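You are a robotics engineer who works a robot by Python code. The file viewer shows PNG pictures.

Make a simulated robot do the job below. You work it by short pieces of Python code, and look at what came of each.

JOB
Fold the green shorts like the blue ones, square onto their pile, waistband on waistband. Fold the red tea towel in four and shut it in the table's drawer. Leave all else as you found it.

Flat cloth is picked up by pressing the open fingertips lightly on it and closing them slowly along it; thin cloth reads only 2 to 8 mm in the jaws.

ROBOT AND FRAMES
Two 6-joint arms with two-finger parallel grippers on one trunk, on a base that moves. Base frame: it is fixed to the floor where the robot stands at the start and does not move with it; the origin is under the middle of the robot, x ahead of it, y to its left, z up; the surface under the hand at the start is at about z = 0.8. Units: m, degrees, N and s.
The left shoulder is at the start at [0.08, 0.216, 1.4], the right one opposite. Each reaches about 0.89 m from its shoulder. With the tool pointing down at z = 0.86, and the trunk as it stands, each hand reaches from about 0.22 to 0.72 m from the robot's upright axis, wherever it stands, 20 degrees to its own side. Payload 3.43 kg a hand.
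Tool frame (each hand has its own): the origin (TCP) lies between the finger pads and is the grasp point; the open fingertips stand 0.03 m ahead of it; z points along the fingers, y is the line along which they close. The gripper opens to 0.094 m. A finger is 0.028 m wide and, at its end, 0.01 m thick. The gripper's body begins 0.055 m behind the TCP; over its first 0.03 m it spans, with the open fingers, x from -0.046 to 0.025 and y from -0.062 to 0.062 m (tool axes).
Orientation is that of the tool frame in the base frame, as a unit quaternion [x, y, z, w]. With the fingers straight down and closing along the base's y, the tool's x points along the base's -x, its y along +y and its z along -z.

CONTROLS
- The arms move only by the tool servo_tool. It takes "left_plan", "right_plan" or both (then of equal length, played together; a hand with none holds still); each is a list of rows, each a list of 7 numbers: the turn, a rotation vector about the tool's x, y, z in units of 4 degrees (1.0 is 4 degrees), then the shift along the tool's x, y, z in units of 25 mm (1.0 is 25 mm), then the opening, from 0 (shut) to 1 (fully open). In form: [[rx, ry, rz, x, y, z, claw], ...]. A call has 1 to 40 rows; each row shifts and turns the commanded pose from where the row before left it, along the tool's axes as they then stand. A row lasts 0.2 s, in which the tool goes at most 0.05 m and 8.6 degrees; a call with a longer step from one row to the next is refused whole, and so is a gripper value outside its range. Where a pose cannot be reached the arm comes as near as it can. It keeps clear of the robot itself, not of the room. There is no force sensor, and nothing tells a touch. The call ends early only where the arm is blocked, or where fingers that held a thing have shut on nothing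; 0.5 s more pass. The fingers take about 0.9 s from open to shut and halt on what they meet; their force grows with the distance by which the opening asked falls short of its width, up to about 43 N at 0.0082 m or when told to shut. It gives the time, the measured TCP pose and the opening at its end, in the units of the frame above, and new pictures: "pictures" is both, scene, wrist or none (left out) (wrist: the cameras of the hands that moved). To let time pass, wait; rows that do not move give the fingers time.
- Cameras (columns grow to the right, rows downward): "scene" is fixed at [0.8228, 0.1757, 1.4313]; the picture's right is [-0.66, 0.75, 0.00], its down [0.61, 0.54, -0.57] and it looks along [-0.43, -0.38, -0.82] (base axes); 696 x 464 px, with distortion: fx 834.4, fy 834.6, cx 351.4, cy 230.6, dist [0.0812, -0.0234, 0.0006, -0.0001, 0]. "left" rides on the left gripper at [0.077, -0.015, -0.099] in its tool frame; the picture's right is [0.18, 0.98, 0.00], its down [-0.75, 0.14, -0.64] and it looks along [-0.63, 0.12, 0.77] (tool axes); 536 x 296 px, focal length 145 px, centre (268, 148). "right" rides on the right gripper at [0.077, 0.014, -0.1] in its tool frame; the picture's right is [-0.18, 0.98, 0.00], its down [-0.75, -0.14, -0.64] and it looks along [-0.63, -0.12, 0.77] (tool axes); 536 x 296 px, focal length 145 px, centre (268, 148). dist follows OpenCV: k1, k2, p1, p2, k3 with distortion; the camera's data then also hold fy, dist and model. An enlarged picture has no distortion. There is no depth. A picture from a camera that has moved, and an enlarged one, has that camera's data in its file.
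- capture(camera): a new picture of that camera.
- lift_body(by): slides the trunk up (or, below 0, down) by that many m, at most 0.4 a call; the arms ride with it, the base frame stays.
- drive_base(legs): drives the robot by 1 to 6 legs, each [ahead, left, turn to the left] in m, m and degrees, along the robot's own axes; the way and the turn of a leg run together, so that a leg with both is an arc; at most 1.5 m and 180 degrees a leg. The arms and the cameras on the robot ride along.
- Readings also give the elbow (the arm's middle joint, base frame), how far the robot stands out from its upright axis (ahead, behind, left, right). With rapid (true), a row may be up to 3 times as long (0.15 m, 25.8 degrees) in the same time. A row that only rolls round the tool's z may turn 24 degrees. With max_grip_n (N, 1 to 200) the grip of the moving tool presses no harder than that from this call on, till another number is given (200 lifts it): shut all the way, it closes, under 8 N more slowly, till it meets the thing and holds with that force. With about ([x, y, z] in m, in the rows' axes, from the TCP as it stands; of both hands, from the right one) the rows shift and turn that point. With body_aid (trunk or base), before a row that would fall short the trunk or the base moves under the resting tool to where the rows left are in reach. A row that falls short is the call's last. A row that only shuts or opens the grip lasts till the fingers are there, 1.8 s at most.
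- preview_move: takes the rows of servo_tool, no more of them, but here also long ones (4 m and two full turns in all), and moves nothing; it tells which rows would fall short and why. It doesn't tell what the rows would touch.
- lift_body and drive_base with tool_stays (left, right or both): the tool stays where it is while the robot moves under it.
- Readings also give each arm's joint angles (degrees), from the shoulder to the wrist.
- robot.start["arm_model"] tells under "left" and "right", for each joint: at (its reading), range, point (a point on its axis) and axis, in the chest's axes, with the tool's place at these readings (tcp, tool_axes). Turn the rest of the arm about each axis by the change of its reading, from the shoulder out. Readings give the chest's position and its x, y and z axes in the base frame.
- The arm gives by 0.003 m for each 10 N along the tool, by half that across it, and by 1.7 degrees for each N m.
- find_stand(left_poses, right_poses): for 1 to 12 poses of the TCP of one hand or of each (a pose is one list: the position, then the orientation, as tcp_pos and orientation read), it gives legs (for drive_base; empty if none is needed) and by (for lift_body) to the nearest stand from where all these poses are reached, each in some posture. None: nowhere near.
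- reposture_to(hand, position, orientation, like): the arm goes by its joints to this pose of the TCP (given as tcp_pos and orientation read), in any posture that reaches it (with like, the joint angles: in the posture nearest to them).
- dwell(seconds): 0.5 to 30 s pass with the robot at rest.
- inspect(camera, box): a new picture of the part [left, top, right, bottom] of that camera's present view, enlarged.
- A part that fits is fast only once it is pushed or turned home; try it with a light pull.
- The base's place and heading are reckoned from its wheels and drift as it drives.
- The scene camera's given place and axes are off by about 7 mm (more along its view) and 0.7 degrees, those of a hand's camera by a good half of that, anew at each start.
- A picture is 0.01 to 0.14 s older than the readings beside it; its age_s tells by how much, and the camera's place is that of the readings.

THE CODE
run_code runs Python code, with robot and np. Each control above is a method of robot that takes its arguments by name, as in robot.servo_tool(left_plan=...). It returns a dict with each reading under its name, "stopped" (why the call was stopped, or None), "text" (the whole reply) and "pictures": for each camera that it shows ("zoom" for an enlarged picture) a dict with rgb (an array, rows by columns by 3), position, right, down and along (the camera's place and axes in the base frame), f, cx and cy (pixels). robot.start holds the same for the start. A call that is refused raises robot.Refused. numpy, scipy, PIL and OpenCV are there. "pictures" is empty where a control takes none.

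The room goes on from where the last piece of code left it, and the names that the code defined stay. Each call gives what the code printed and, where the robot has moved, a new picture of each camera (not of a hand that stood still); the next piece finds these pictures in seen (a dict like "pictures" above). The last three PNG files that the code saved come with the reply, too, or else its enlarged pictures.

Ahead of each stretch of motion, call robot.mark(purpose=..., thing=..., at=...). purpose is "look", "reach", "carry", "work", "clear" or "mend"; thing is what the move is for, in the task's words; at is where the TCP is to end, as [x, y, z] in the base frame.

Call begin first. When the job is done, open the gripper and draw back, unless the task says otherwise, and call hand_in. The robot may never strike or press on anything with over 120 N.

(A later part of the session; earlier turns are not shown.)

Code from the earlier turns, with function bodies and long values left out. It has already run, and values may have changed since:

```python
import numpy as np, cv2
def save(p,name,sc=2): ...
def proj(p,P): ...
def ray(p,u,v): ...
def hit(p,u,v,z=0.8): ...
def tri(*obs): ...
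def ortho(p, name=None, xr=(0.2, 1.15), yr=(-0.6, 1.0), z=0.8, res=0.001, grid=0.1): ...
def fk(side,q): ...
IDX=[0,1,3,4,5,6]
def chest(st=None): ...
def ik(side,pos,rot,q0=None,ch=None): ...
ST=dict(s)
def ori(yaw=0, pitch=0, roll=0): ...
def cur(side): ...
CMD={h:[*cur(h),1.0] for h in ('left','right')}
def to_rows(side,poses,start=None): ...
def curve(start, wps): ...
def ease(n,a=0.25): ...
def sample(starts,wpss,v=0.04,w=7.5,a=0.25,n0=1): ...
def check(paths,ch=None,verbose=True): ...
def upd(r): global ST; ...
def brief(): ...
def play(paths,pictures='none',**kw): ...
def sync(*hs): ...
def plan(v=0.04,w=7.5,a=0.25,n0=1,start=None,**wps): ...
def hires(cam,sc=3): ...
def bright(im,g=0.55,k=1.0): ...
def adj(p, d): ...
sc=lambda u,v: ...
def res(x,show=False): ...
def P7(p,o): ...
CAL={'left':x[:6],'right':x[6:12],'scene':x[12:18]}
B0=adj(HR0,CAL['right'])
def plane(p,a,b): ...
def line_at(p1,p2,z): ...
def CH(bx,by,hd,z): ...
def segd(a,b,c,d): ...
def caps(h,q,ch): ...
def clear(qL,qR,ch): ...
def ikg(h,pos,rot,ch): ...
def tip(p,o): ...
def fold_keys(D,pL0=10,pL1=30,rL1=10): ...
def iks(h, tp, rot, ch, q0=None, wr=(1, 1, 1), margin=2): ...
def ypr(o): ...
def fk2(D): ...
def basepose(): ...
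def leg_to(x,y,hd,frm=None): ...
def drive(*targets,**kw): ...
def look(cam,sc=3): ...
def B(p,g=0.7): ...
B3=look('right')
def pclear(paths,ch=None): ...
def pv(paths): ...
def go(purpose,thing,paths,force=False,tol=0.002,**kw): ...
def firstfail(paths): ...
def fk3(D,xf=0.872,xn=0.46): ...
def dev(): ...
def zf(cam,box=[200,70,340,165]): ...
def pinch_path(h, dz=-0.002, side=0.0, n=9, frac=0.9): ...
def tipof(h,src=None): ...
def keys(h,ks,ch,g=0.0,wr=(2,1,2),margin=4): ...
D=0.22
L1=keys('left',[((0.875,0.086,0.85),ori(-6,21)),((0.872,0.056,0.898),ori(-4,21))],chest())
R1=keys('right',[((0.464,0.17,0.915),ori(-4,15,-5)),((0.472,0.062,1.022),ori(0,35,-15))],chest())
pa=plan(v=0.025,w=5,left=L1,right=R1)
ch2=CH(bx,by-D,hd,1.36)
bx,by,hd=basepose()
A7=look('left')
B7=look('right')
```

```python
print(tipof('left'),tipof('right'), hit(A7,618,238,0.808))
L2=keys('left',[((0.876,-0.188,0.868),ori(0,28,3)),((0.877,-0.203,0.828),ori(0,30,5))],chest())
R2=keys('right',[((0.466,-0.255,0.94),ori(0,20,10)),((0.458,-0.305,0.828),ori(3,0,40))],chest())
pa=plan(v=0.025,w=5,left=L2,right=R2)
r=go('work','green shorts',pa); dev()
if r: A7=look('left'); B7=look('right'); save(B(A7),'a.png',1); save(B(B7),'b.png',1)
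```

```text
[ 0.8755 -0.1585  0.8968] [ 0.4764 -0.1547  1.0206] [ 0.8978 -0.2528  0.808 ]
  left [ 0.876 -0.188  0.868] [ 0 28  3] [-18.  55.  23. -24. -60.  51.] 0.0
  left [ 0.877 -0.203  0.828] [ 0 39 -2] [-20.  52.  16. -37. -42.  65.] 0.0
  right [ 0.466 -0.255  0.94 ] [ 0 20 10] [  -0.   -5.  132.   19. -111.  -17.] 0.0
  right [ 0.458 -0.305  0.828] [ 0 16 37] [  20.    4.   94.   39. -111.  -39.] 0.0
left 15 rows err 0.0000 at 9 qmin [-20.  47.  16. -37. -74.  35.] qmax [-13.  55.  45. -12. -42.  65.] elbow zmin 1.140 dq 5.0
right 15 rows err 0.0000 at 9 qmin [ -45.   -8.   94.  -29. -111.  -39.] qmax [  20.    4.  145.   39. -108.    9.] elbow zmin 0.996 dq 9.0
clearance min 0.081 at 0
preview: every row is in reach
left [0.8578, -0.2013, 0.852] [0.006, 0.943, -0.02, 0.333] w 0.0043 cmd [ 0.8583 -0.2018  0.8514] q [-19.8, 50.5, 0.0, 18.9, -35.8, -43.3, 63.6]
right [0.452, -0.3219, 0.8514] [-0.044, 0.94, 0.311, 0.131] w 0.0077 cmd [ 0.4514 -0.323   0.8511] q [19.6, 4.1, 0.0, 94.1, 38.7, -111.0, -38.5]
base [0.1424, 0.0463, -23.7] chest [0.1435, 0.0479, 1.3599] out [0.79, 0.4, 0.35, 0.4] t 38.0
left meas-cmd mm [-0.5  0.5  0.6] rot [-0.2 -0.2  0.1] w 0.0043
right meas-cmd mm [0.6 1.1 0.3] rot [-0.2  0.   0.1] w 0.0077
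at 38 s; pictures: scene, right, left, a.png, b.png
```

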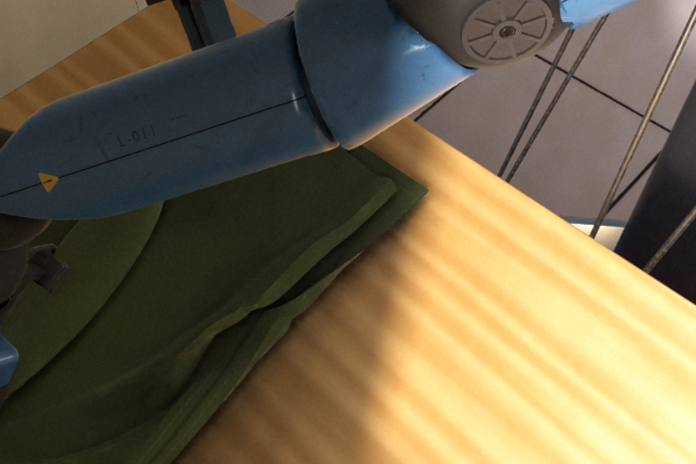

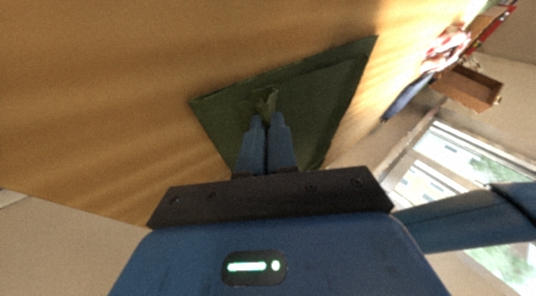

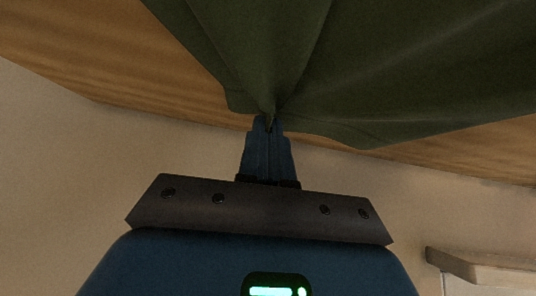

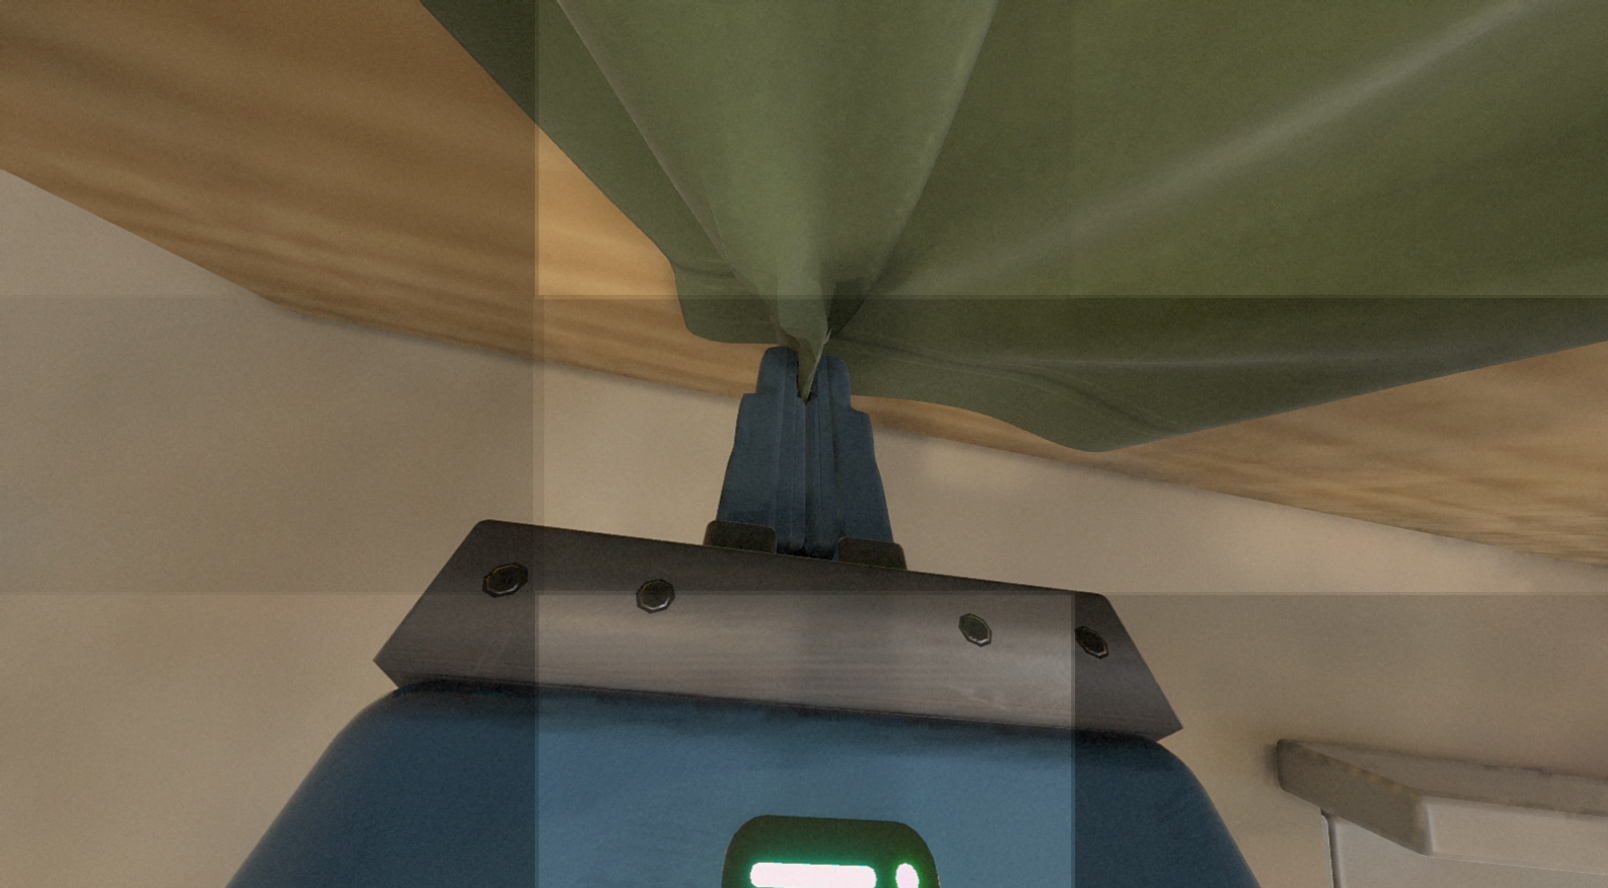

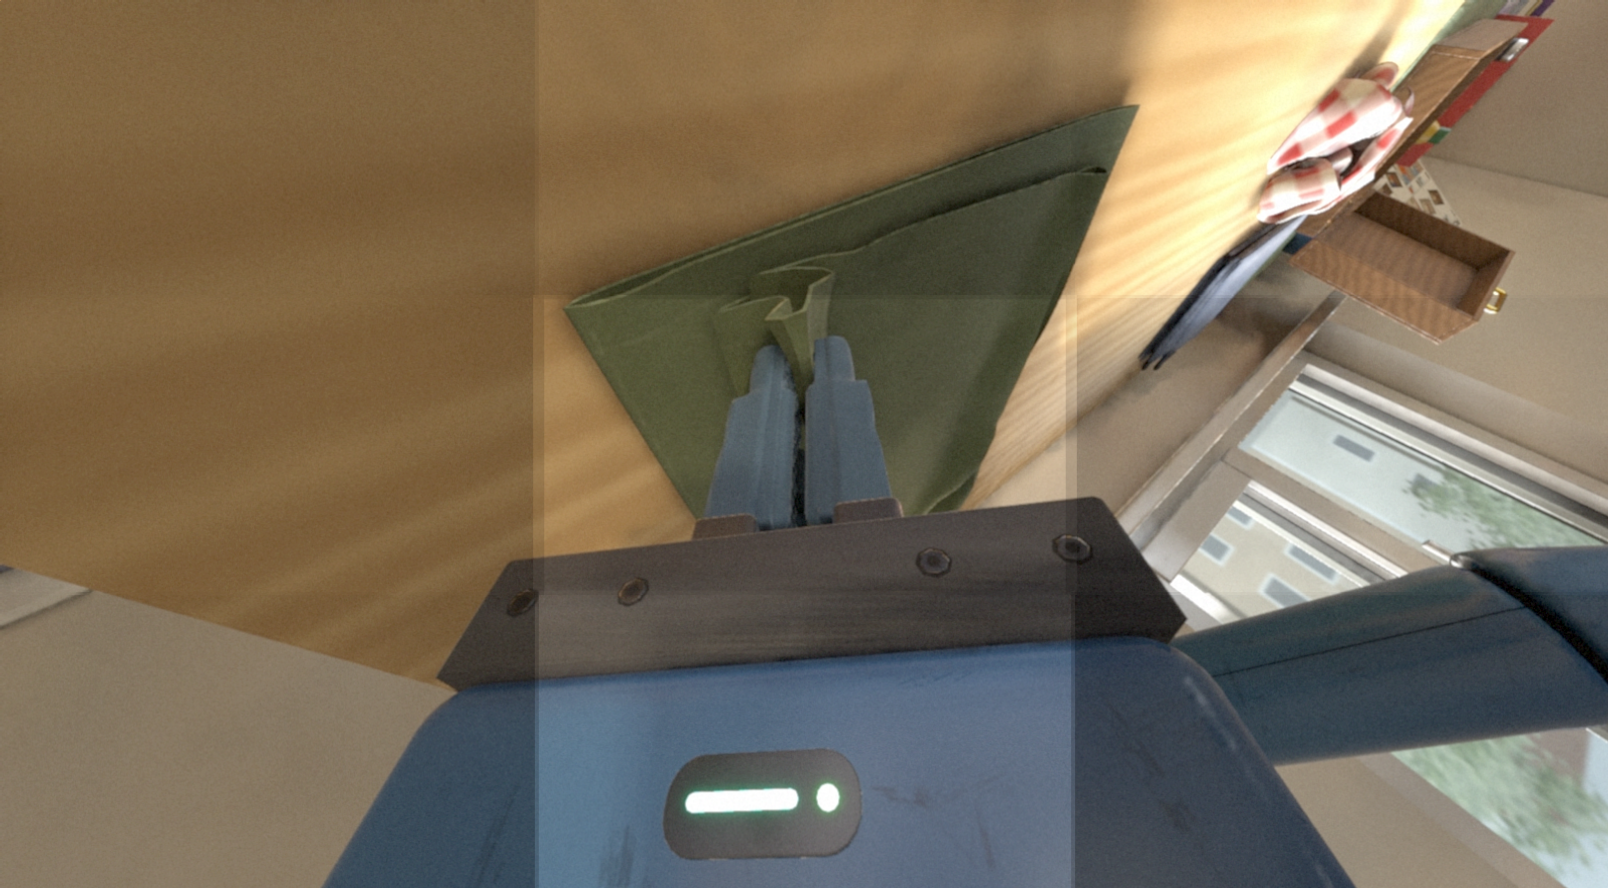

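```python
S7=adj(robot.capture(camera='scene')['pictures']['scene'],CAL['scene'])
save(B(S7,0.6),'a.png',2)
ortho(B(B7,0.6),'b.png',xr=(0.35,0.7),yr=(-0.45,0.05),z=0.808,res=0.0005,grid=0.05)
print(hit(B7,1105,172,0.81),hit(S7,395,180,0.81),hit(B7,1140,105,0.803),hit(S7,428,192,0.803),hit(B7,565,308,0.804))
print(tipof('left'),tipof('right'))
```

```text
[ 0.4486 -0.0947  0.81  ] [ 0.4341 -0.1134  0.81  ] [ 0.4249 -0.0732  0.803 ] [ 0.4203 -0.0848  0.803 ] [ 0.4184 -0.3643  0.804 ]
[ 0.877 -0.203  0.828] [ 0.458 -0.305  0.828]
at 38 s; pictures: a.png, b.png
```

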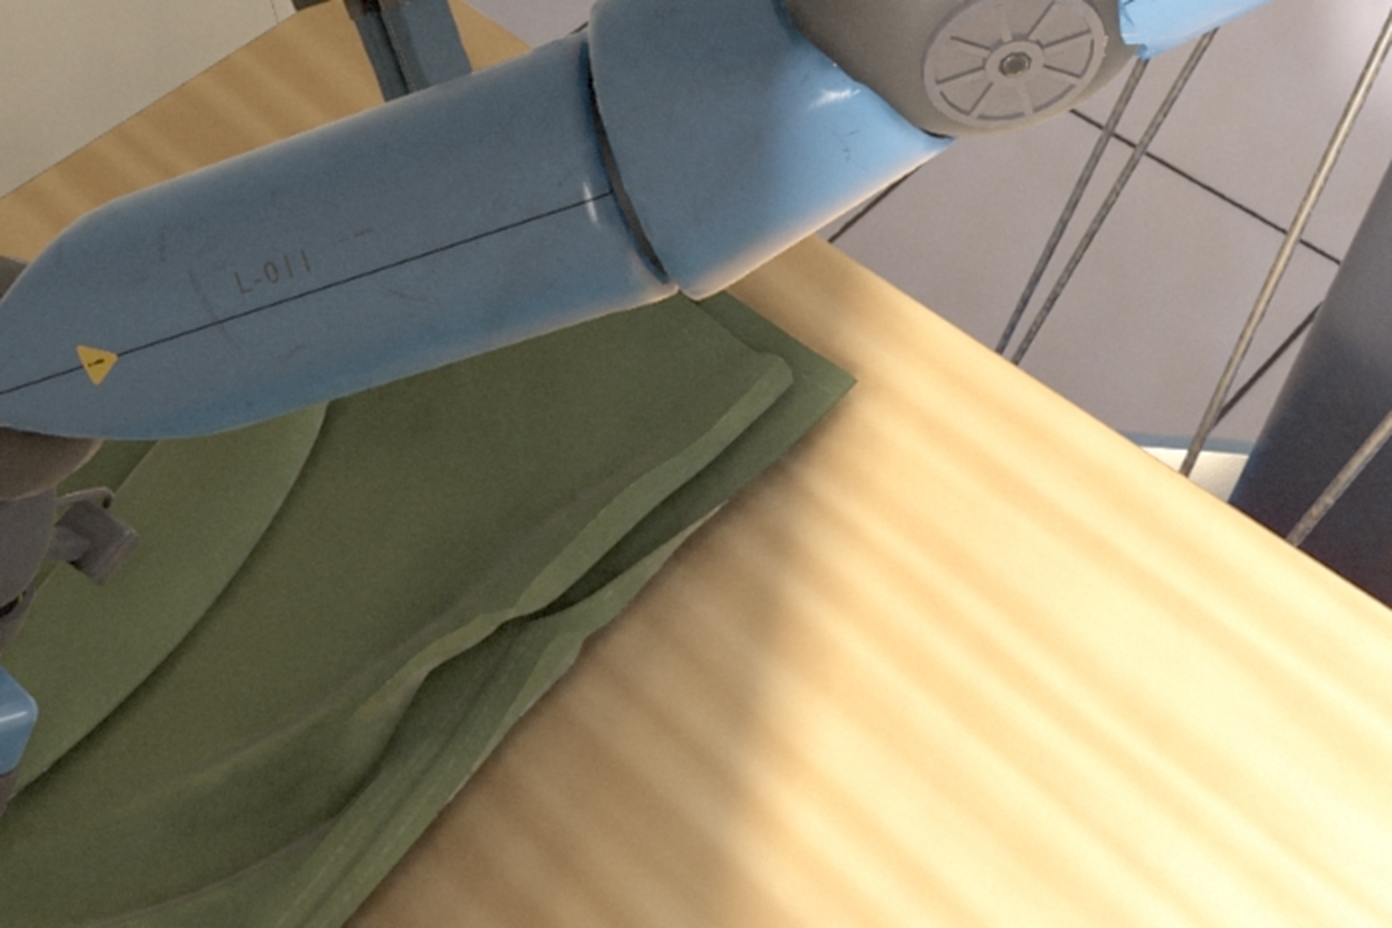

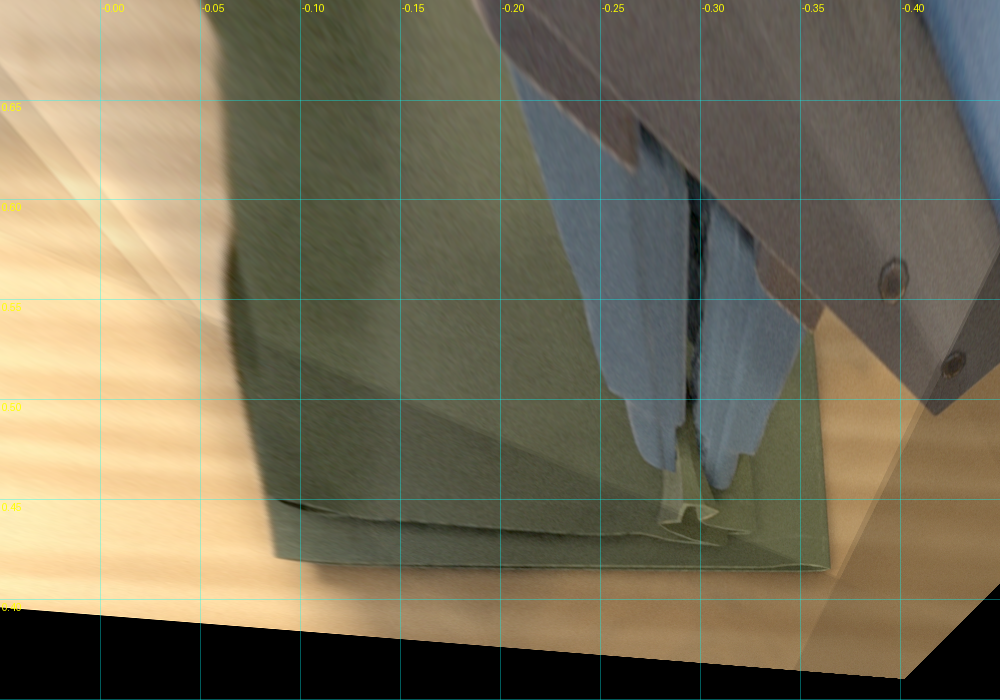

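```python
print('wall',hit(B3,10,95,0),hit(B3,335,280,0),hit(B3,490,420,0),hit(B0,160,0,0),hit(B0,470,388,0))
ortho(B(S7,0.6),'a.png',xr=(0.35,0.9),yr=(-0.45,0.05),z=0.82,res=0.0007,grid=0.05)
for bx,by,hd in [(0.1435,0.048,-23.8),(0.16,-0.08,-24),(0.16,-0.15,-24),(0.16,-0.1,-36),(0.16,-0.2,-24),(0.16,-0.2,-12)]:
  for z in (1.36,):
    ch=CH(bx,by,hd,z)
    qL,oL,eL=iks('left',(0.877,-0.205,0.85),ori(0,0,70),ch,wr=(2,1,1),margin=3,q0=ST['left_joint angles']); qR,oR,eR=iks('right',(0.452,-0.305,0.865),ori(0,0,90),ch,wr=(2,1,1),margin=3,q0=ST['right_joint angles'])
    print(bx,by,hd,z,'L',ypr(oL),oL.apply([0,0,1]).round(2),oL.apply([0,1,0]).round(2),'R',ypr(oR),oR.apply([0,0,1]).round(2),oR.apply([0,1,0]).round(2),qR[IDX].round(0))
```

```text
wall [-0.7064 -1.3124  0.    ] [-0.1881 -1.2982  0.    ] [ 0.2328 -1.4747  0.    ] [ 0.1683 -1.3029  0.    ] [ 0.9625 -1.2955  0.    ]
0.1435 0.048 -23.8 1.36 L [-84   8  59] [ 0.86  0.01 -0.51] [0.5  0.17 0.85] R [-35  -1  87] [ 0.58  0.82 -0.05] [0.05 0.03 1.  ] [  36.    6.   68.   80. -112.  -18.]
0.16 -0.08 -24 1.36 L [-53   8  61] [ 0.74  0.48 -0.47] [0.31 0.38 0.87] R [-20  -1  88] [ 0.35  0.94 -0.03] [0.02 0.02 1.  ] [  20.   -3.   77.   81. -112.  -18.]
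0.16 -0.15 -24 1.36 L [-41   7  63] [ 0.62  0.64 -0.45] [0.21 0.42 0.88] R [-6  0 89] [ 0.11  0.99 -0.01] [0.   0.01 1.  ] [   5.   -1.   74.   82. -112.  -19.]
0.16 -0.1 -36 1.36 L [-37   7  63] [ 0.58  0.68 -0.45] [0.19 0.43 0.88] R [-11   0  89] [ 0.19  0.98 -0.02] [0.01 0.02 1.  ] [  -1.    8.   63.   81. -112.  -21.]
0.16 -0.2 -24 1.36 L [-33   7  64] [ 0.53  0.72 -0.44] [0.15 0.43 0.89] R [ 0  0 90] [-0.  1. -0.] [-0.  0.  1.] [  -4.   -0.   72.   84. -109.  -19.]
0.16 -0.2 -12 1.36 L [-45   8  63] [ 0.67  0.59 -0.45] [0.24 0.41 0.88] R [-1  0 90] [ 0.01  1.   -0.  ] [0. 0. 1.] [  12.   -8.   80.   83. -112.  -19.]
at 38 s; pictures: a.png
```

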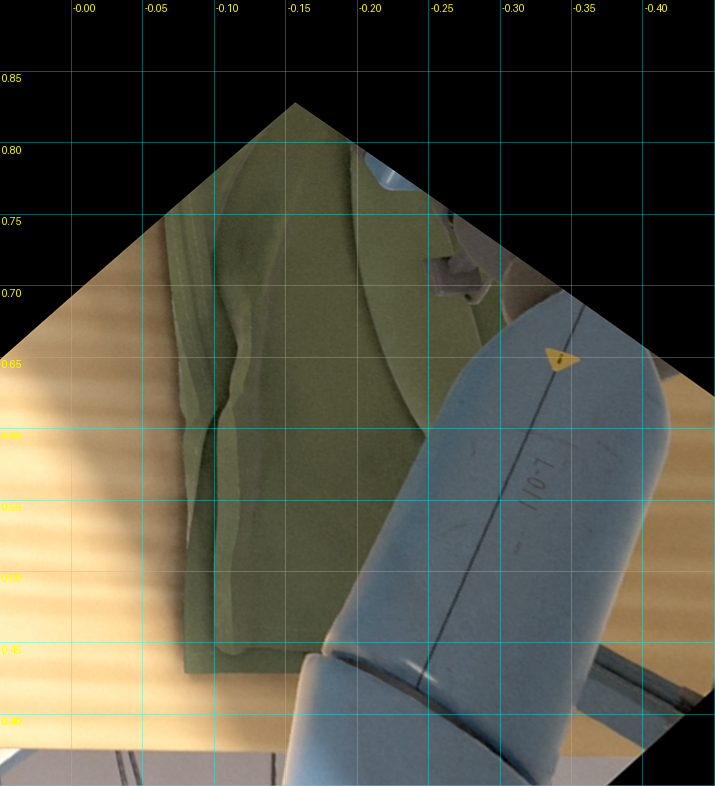

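```python
R2=keys('right',[((0.454,-0.288,0.862),ori(-8,8,58)),((0.450,-0.275,0.89),ori(-15,0,88))],chest(),wr=(3,1,1),margin=3)
L2=keys('left',[((0.877,-0.200,0.836),ori(0,35,5)),((0.878,-0.197,0.845),ori(0,35,12))],chest(),margin=3)
pa=plan(v=0.02,w=6,left=L2,right=R2)
r=go('work','green shorts',pa); dev()
if r: A7=look('left'); B7=look('right'); save(B(A7),'a.png',1); save(B(B7),'b.png',1)
```

```text
right [ 0.454 -0.288  0.862] [-19  14  59] [  27.    2.   91.   59. -112.  -25.] 0.0
  right [ 0.45  -0.275  0.89 ] [-34  -1  87] [  33.    1.   78.   82. -112.  -12.] 0.0
  left [ 0.877 -0.2    0.836] [ 0 40  0] [-21.  52.  16. -40. -45.  67.] 0.0
  left [ 0.878 -0.197  0.845] [ 0 42  3] [-21.  53.  16. -44. -47.  70.] 0.0
left 13 rows err 0.0005 at 0 qmin [-21.  52.  12. -44. -47.  67.] qmax [-20.  54.  17. -38. -41.  70.] elbow zmin 1.166 dq 2.0
right 13 rows err 0.0000 at 6 qmin [  20.    1.   78.   40. -113.  -38.] qmax [  33.    4.   94.   82. -111.  -12.] elbow zmin 0.998 dq 4.0
clearance min 0.228 at 12
preview: every row is in reach
left [0.8573, -0.1977, 0.8674] [-0.006, 0.935, 0.02, 0.354] w 0.0043 cmd [ 0.858  -0.1984  0.8673] q [-21.3, 50.1, 0.0, 21.7, -41.1, -49.4, 67.1]
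right [0.4339, -0.2984, 0.8917] [0.211, 0.692, 0.663, 0.194] w 0.008 cmd [ 0.4335 -0.3     0.8914] q [32.5, 0.7, 0.0, 78.4, 82.6, -112.0, -12.3]
base [0.1424, 0.0464, -23.7] chest [0.1436, 0.0479, 1.3599] out [0.78, 0.4, 0.35, 0.45] t 41.3
left meas-cmd mm [-0.7  0.7  0.1] rot [-0.3  0.5 -0.2] w 0.0043
right meas-cmd mm [0.4 1.6 0.3] rot [ 0.1 -0.   0.2] w 0.008
at 41 s; pictures: scene, right, left, a.png, b.png
```

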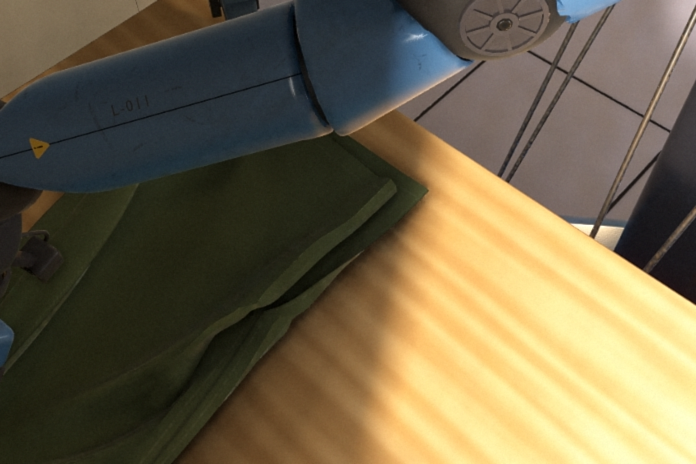

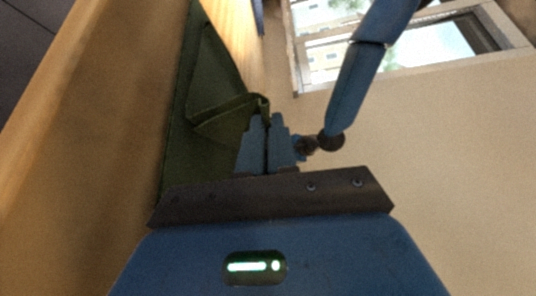

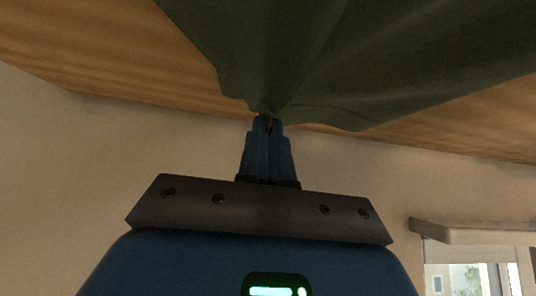

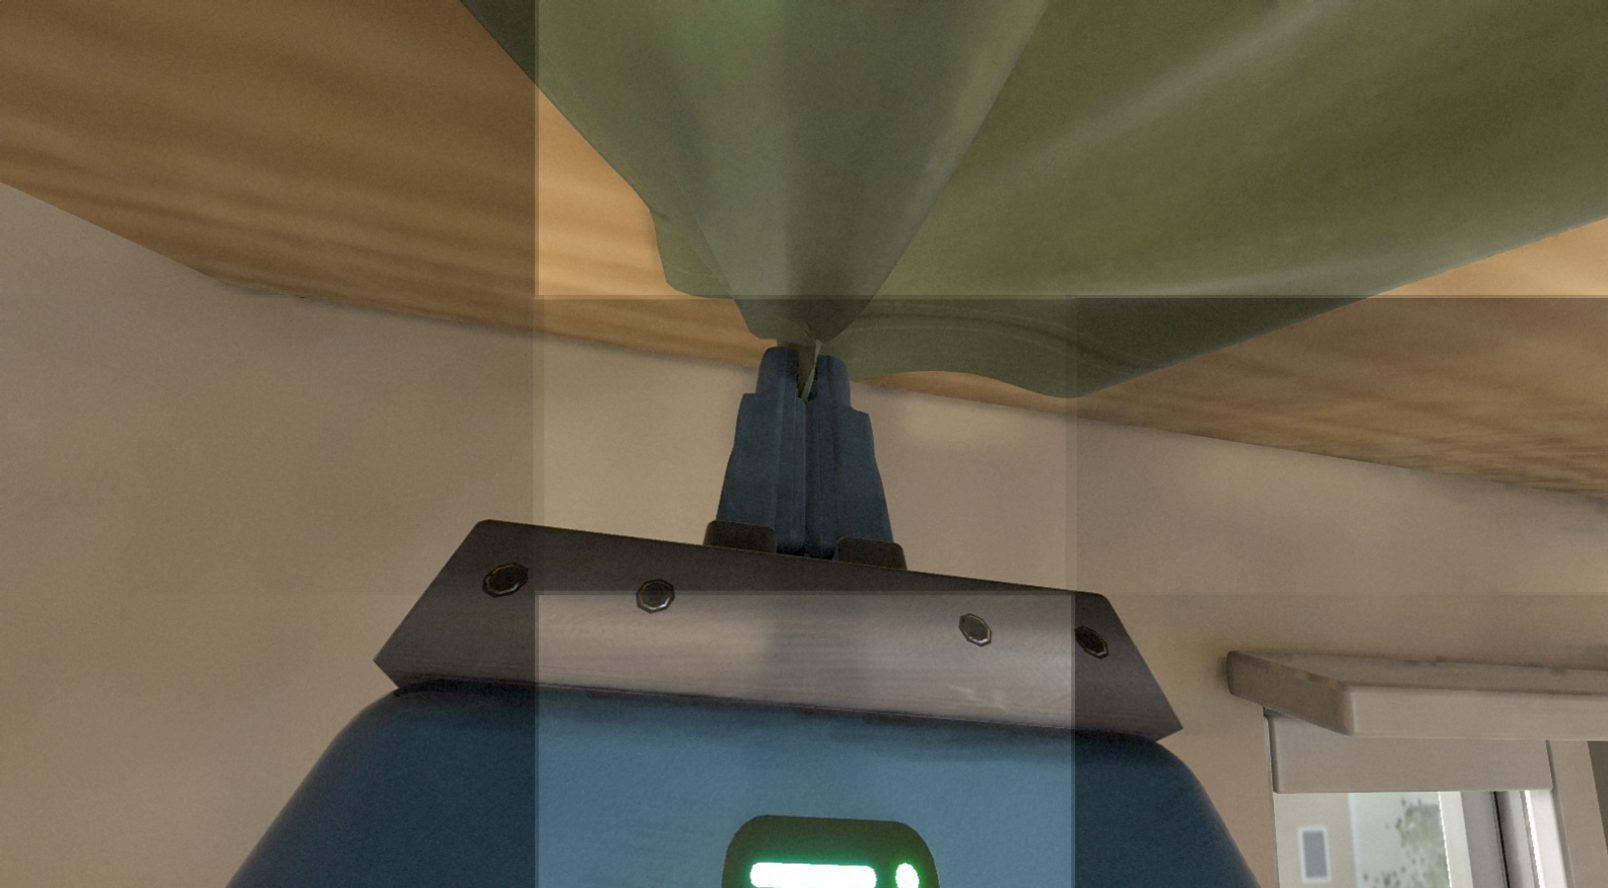

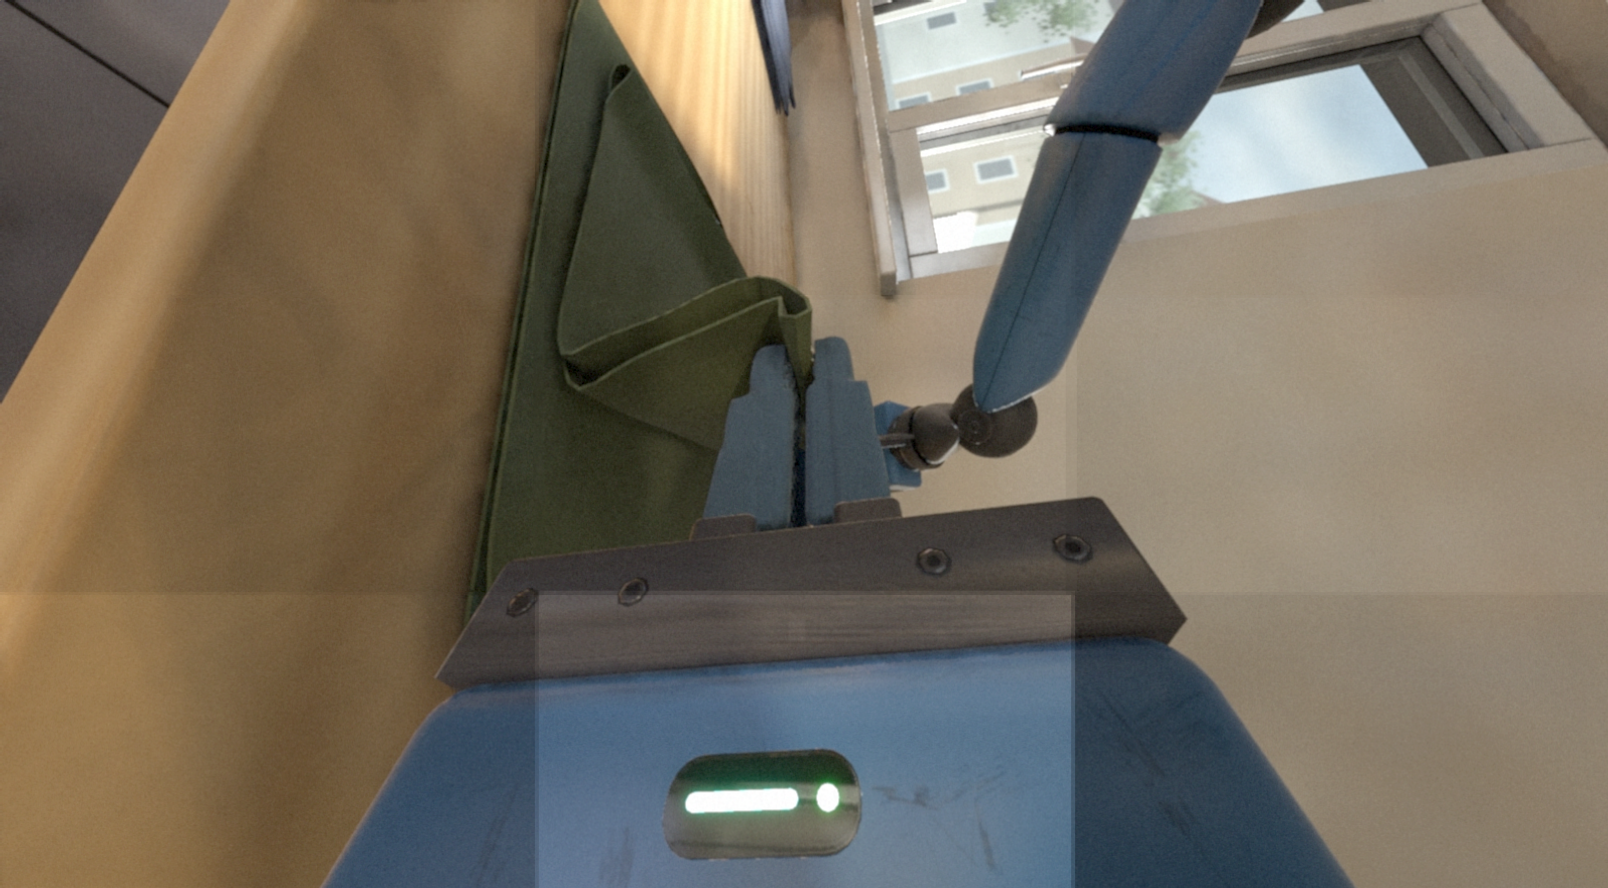

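```python
S8=adj(robot.capture(camera='scene')['pictures']['scene'],CAL['scene'])
save(B(S8,0.55),'a.png',2)
z=robot.inspect(camera='scene',box=[0,150,260,400])['pictures']['zoom']; save(B(z,0.6),'b.png',2)
print(hit(B7,562,355,0.812),hit(B7,620,70,0.812),hit(B7,578,390,0.815))
```

```text
[ 0.4249 -0.2667  0.812 ] [ 0.4394 -0.1117  0.812 ] [ 0.4301 -0.2773  0.815 ]
at 41 s; pictures: a.png, b.png
```

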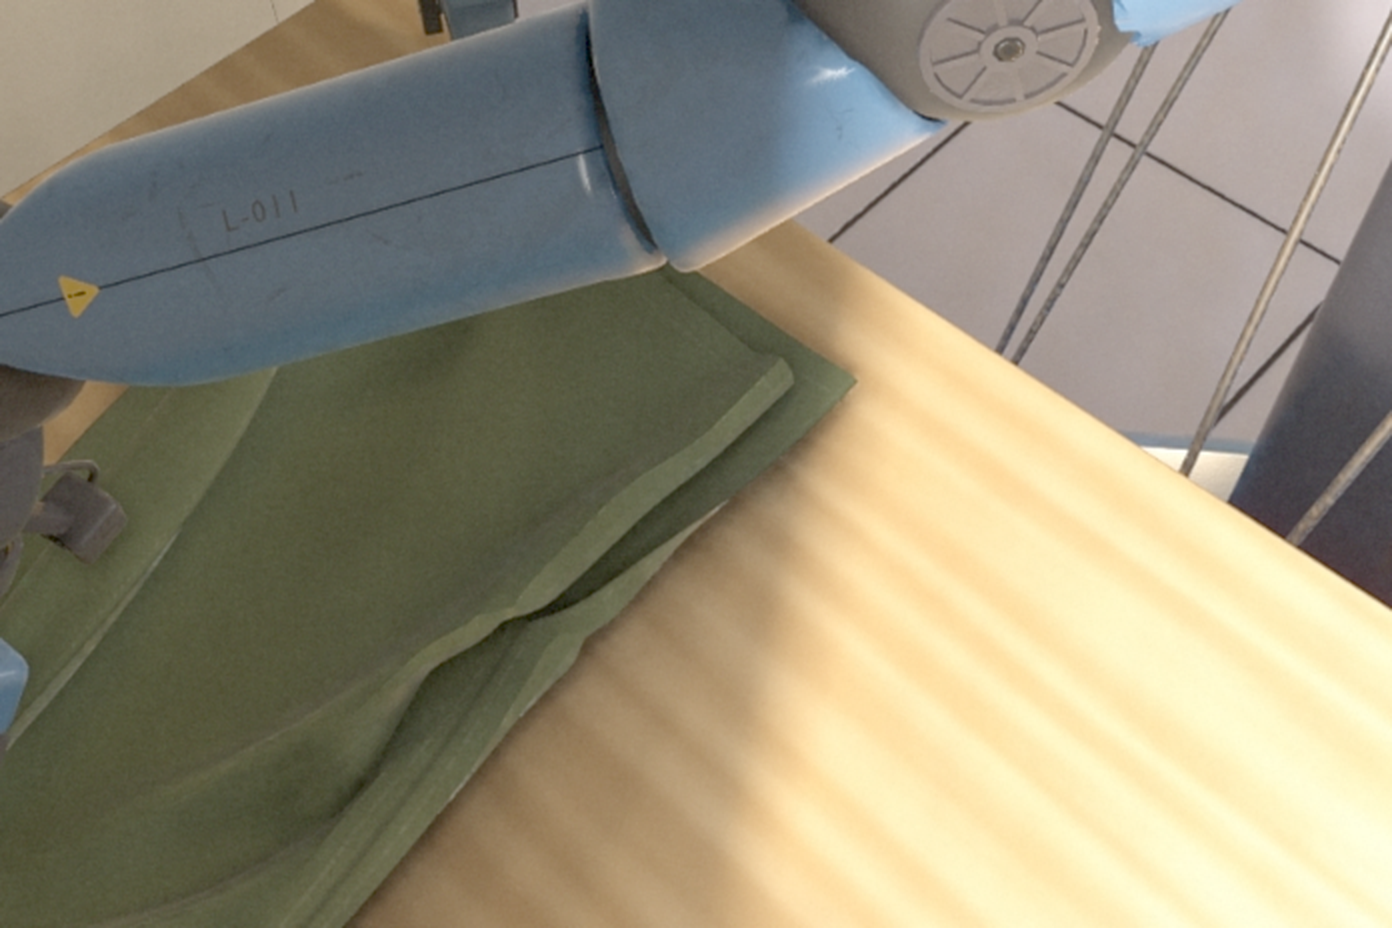

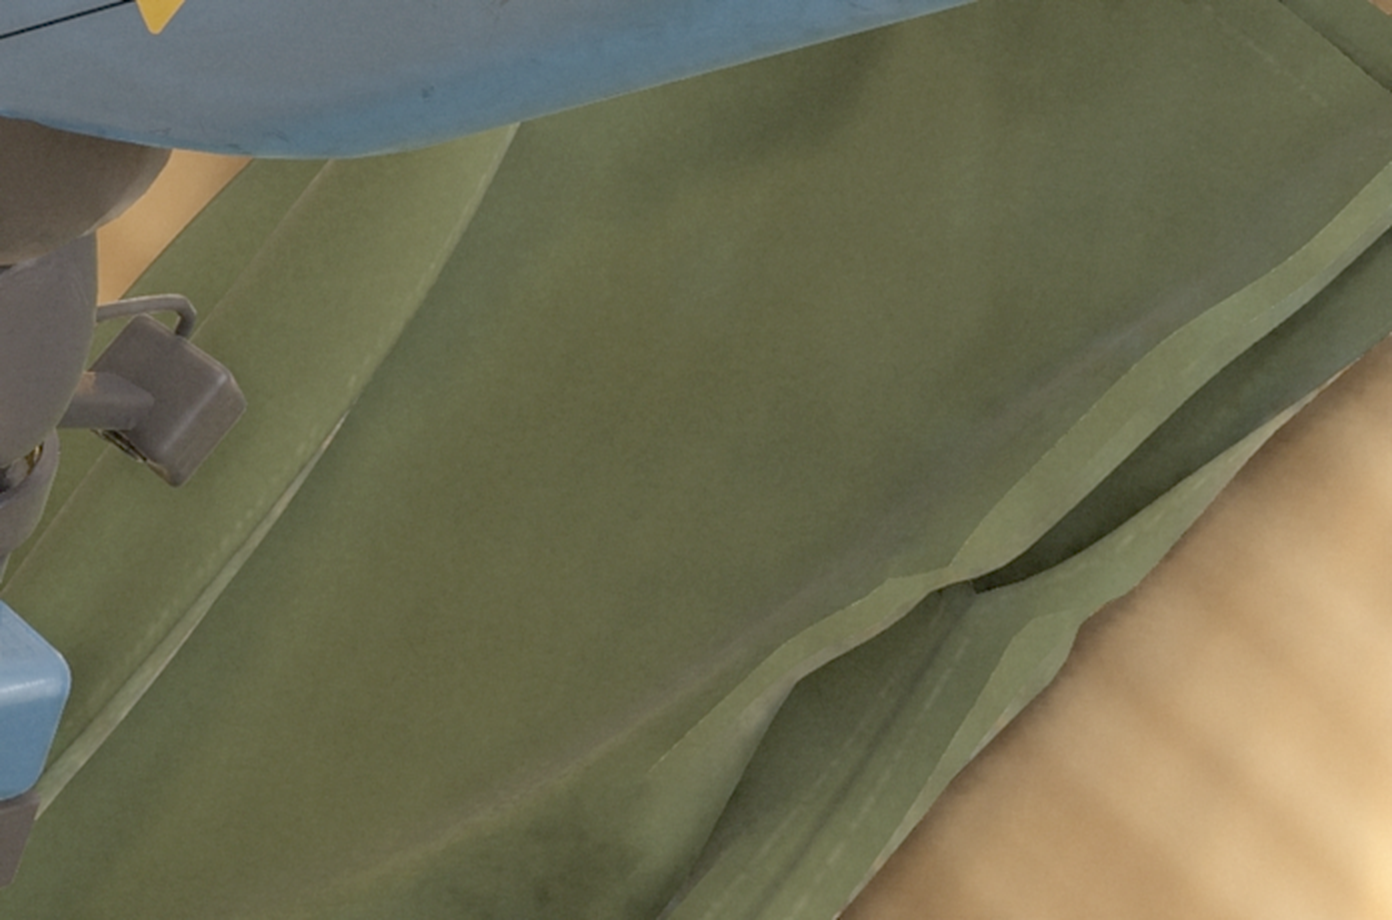

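```python
R2=keys('right',[((0.446,-0.315,0.878),ori(-15,0,86))],chest(),wr=(3,1,1),margin=3)
L2=keys('left',[((0.880,-0.210,0.838),ori(0,35,12))],chest(),margin=3)
pa=plan(v=0.015,w=6,left=L2,right=R2)
r=go('work','green shorts',pa); dev()
if r: A7=look('left'); B7=look('right'); save(B(A7),'a.png',1); save(B(B7),'b.png',1)
```

```text
right [ 0.446 -0.315  0.878] [-38   0  85] [  38.    4.   74.   80. -112.  -15.] 0.0
  left [ 0.88  -0.21   0.838] [ 0 43 -2] [-21.  52.  16. -44. -41.  71.] 0.0001
left 4 rows err 0.0000 at 2 qmin [-21.  52.  16. -44. -46.  70.] qmax [-21.  52.  17. -43. -41.  71.] elbow zmin 1.164 dq 2.0
right 4 rows err 0.0000 at 1 qmin [  34.    1.   74.   80. -112.  -15.] qmax [  38.    4.   77.   82. -112.  -13.] elbow zmin 0.999 dq 2.0
clearance min 0.232 at 0
preview: every row is in reach
left [0.8575, -0.209, 0.8601] [0.008, 0.931, -0.018, 0.366] w 0.0043 cmd [ 0.8594 -0.2089  0.8598] q [-21.1, 49.0, 0.0, 21.7, -40.8, -43.7, 67.3]
right [0.43, -0.3366, 0.8808] [0.24, 0.695, 0.642, 0.216] w 0.008 cmd [ 0.4277 -0.3387  0.8805] q [37.1, 3.5, 0.0, 74.4, 79.9, -111.6, -14.6]
base [0.1424, 0.0463, -23.7] chest [0.1436, 0.0478, 1.3599] out [0.79, 0.4, 0.35, 0.48] t 42.5
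left meas-cmd mm [-1.9 -0.1  0.3] rot [-0.2  0.5 -0.1] w 0.0043
right meas-cmd mm [2.3 2.1 0.3] rot [ 0.2 -0.1  0. ] w 0.008
at 43 s; pictures: scene, right, left, a.png, b.png
```

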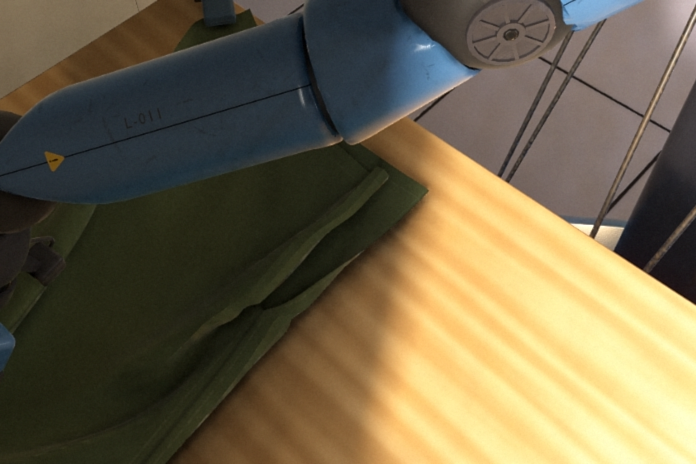

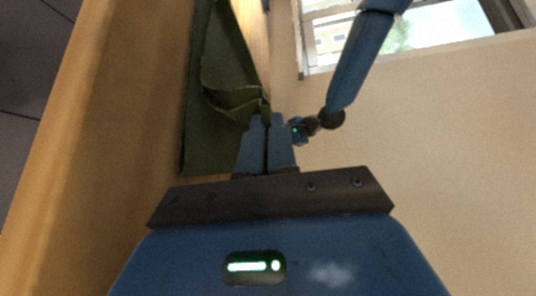

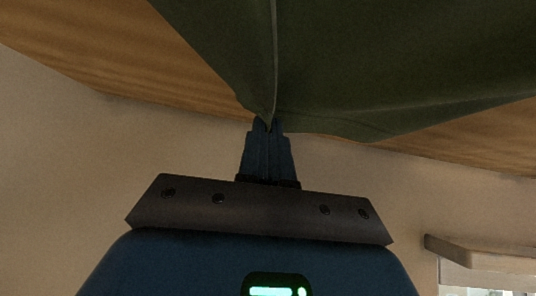

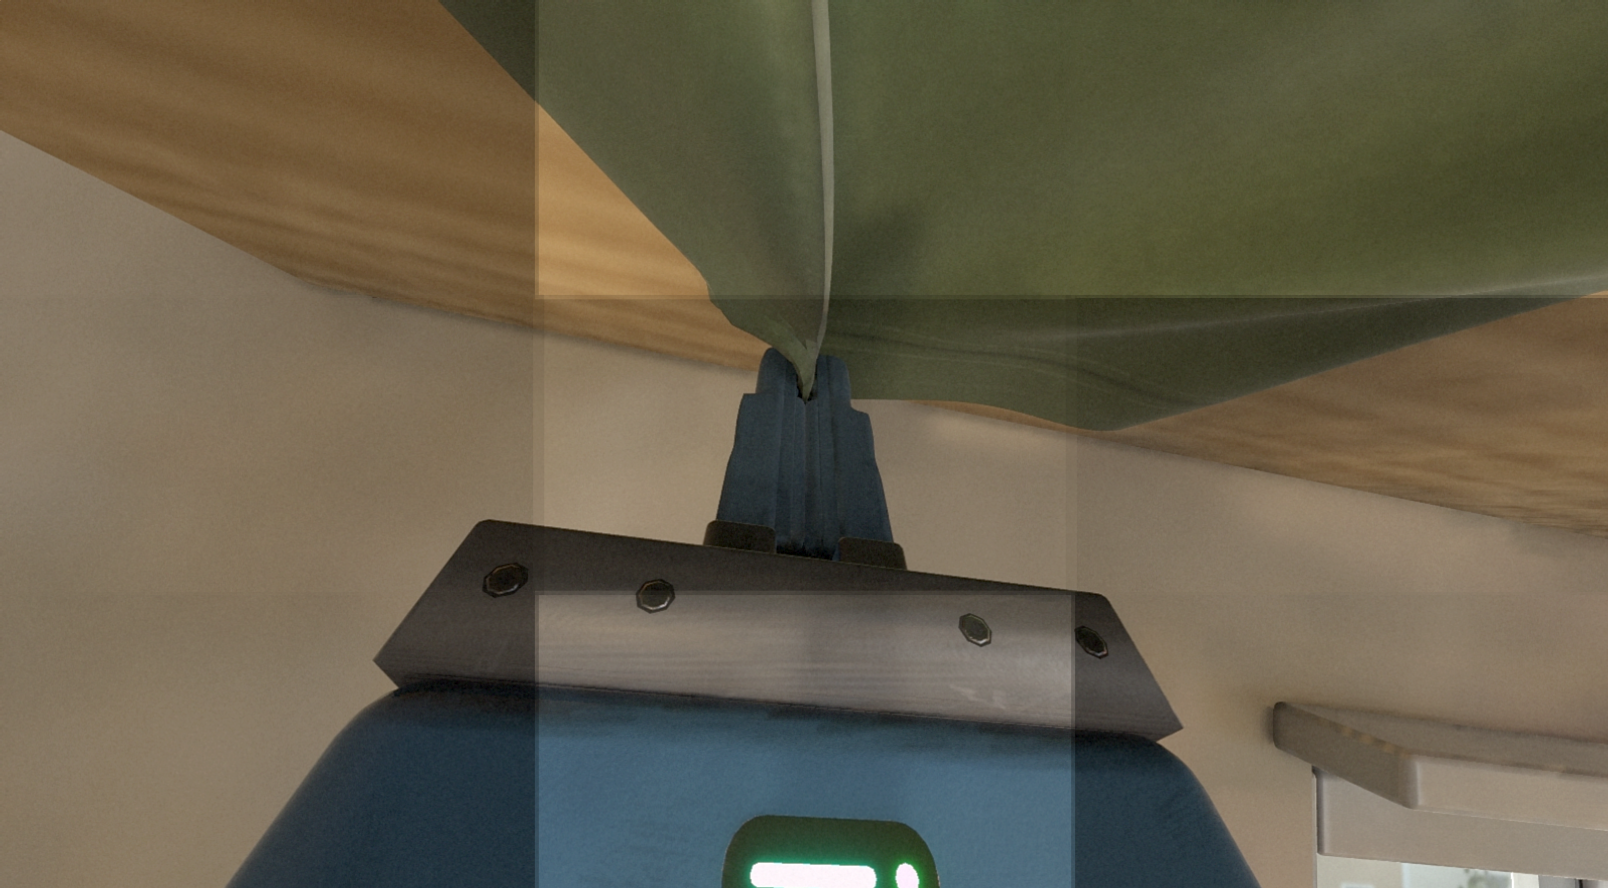

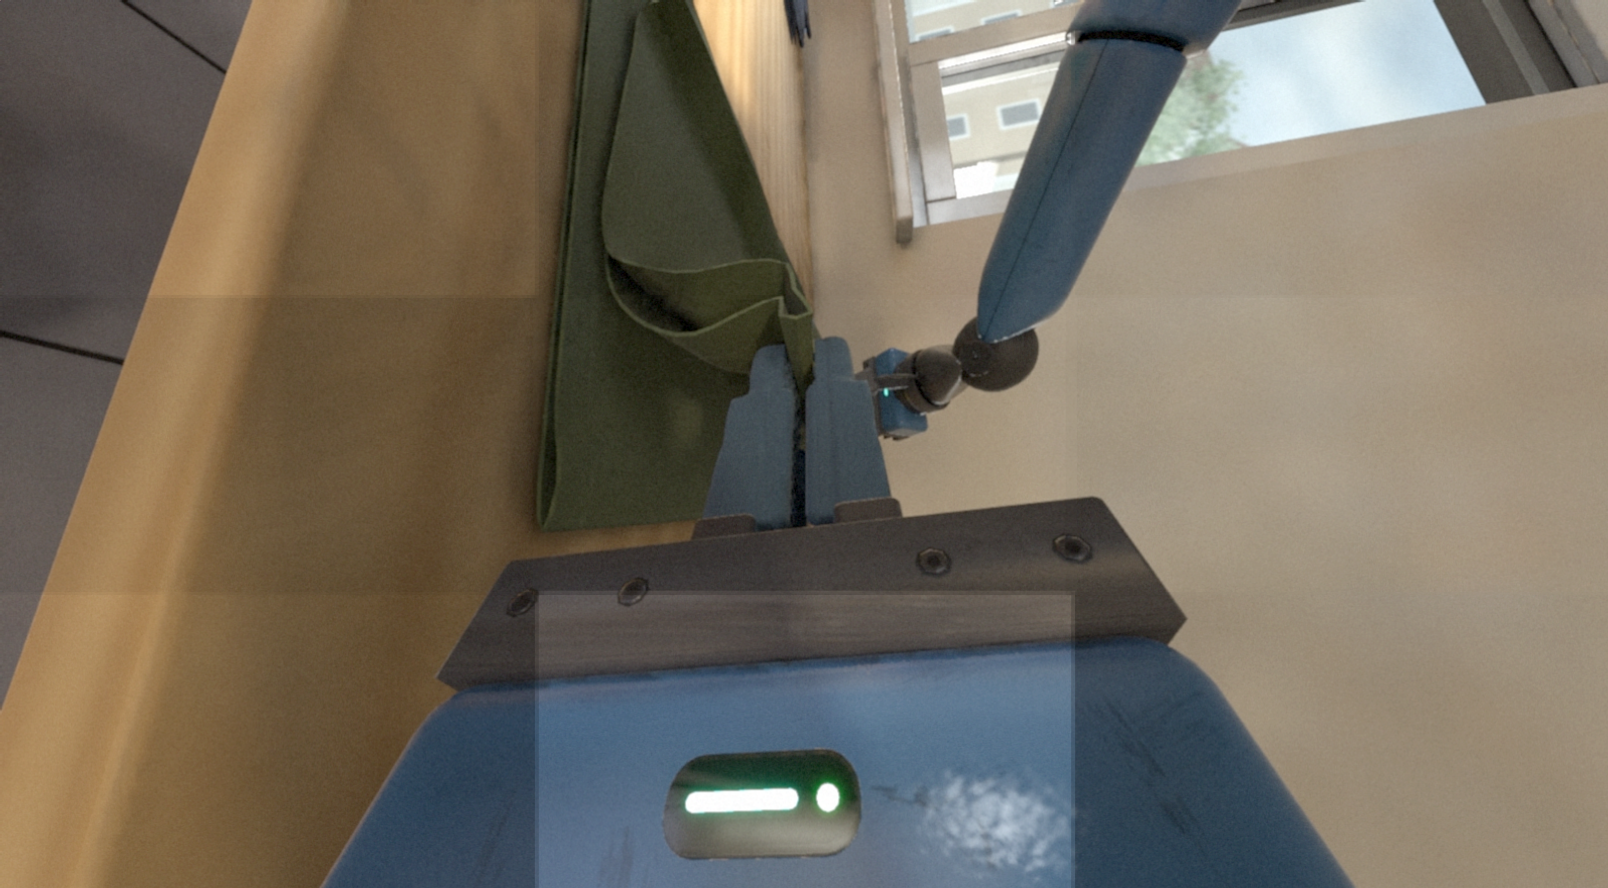

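```python
pR,oR,_=CMD['right']; pL,oL,_=CMD['left']
zR=oR.apply([0,0,1])
L2=keys('left',[((0.878,-0.215,0.842),ori(0,38,8)),((0.868,-0.235,0.875),ori(0,35,0)),((0.82,-0.19,0.95),ori(-10,25,0))],chest(),g=0.35,margin=3)
R2=[(pR+[0.003,-0.002,0],oR,0.35),(pR-0.035*zR+[0,-0.02,0.004],oR,0.4)]+keys('right',[((0.47,-0.39,0.93),ori(-10,10,35))],chest(),g=0.5,margin=4)
pa=plan(v=0.025,w=7,left=L2,right=R2)
pa={'left':[(pL,oL,0.35)]+pa['left'],'right':[(pR,oR,0.35)]+pa['right']}
for h in pa: pa[h]=[(p,o,max(g,0.35)) for p,o,g in pa[h]]
r=go('clear','green shorts',pa)
if r: A7=look('left'); B7=look('right'); save(B(A7,0.6),'a.png',1); save(B(B7,0.6),'b.png',1)
```

```text
left [ 0.878 -0.215  0.842] [ 0 44 -2] [-22.  52.  16. -44. -42.  72.] 0.0001
  left [ 0.868 -0.235  0.875] [ 0 36 -1] [-22.  57.  16. -32. -51.  62.] 0.0
  left [ 0.82 -0.19  0.95] [-10  25   0] [-19.  39.  69. -13. -87.  31.] 0.0
  right [ 0.47 -0.39  0.93] [-15  29  37] [  32.    7.  107.   49. -111.  -31.] 0.0
left 22 rows err 0.0013 at 4 qmin [-22.  39.  12. -45. -87.  31.] qmax [-19.  57.  69. -13. -41.  72.] elbow zmin 1.100 dq 9.0
right 22 rows err 0.0112 at 7 qmin [  32.    4.   70.   49. -115.  -31.] qmax [  43.    8.  107.   80. -111.  -15.] elbow zmin 1.001 dq 3.0
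clearance min 0.246 at 2
preview: right hand would fall short: row 6 (row 6: joint 5 at its end (1 is at the shoulder); short by 0.02 m and 0.0 degrees; another posture of the arm reaches the last pose; with body_aid the robot looks for a place from which the rows are in reach)
NOT RUN
at 43 s; pictures: scene
```

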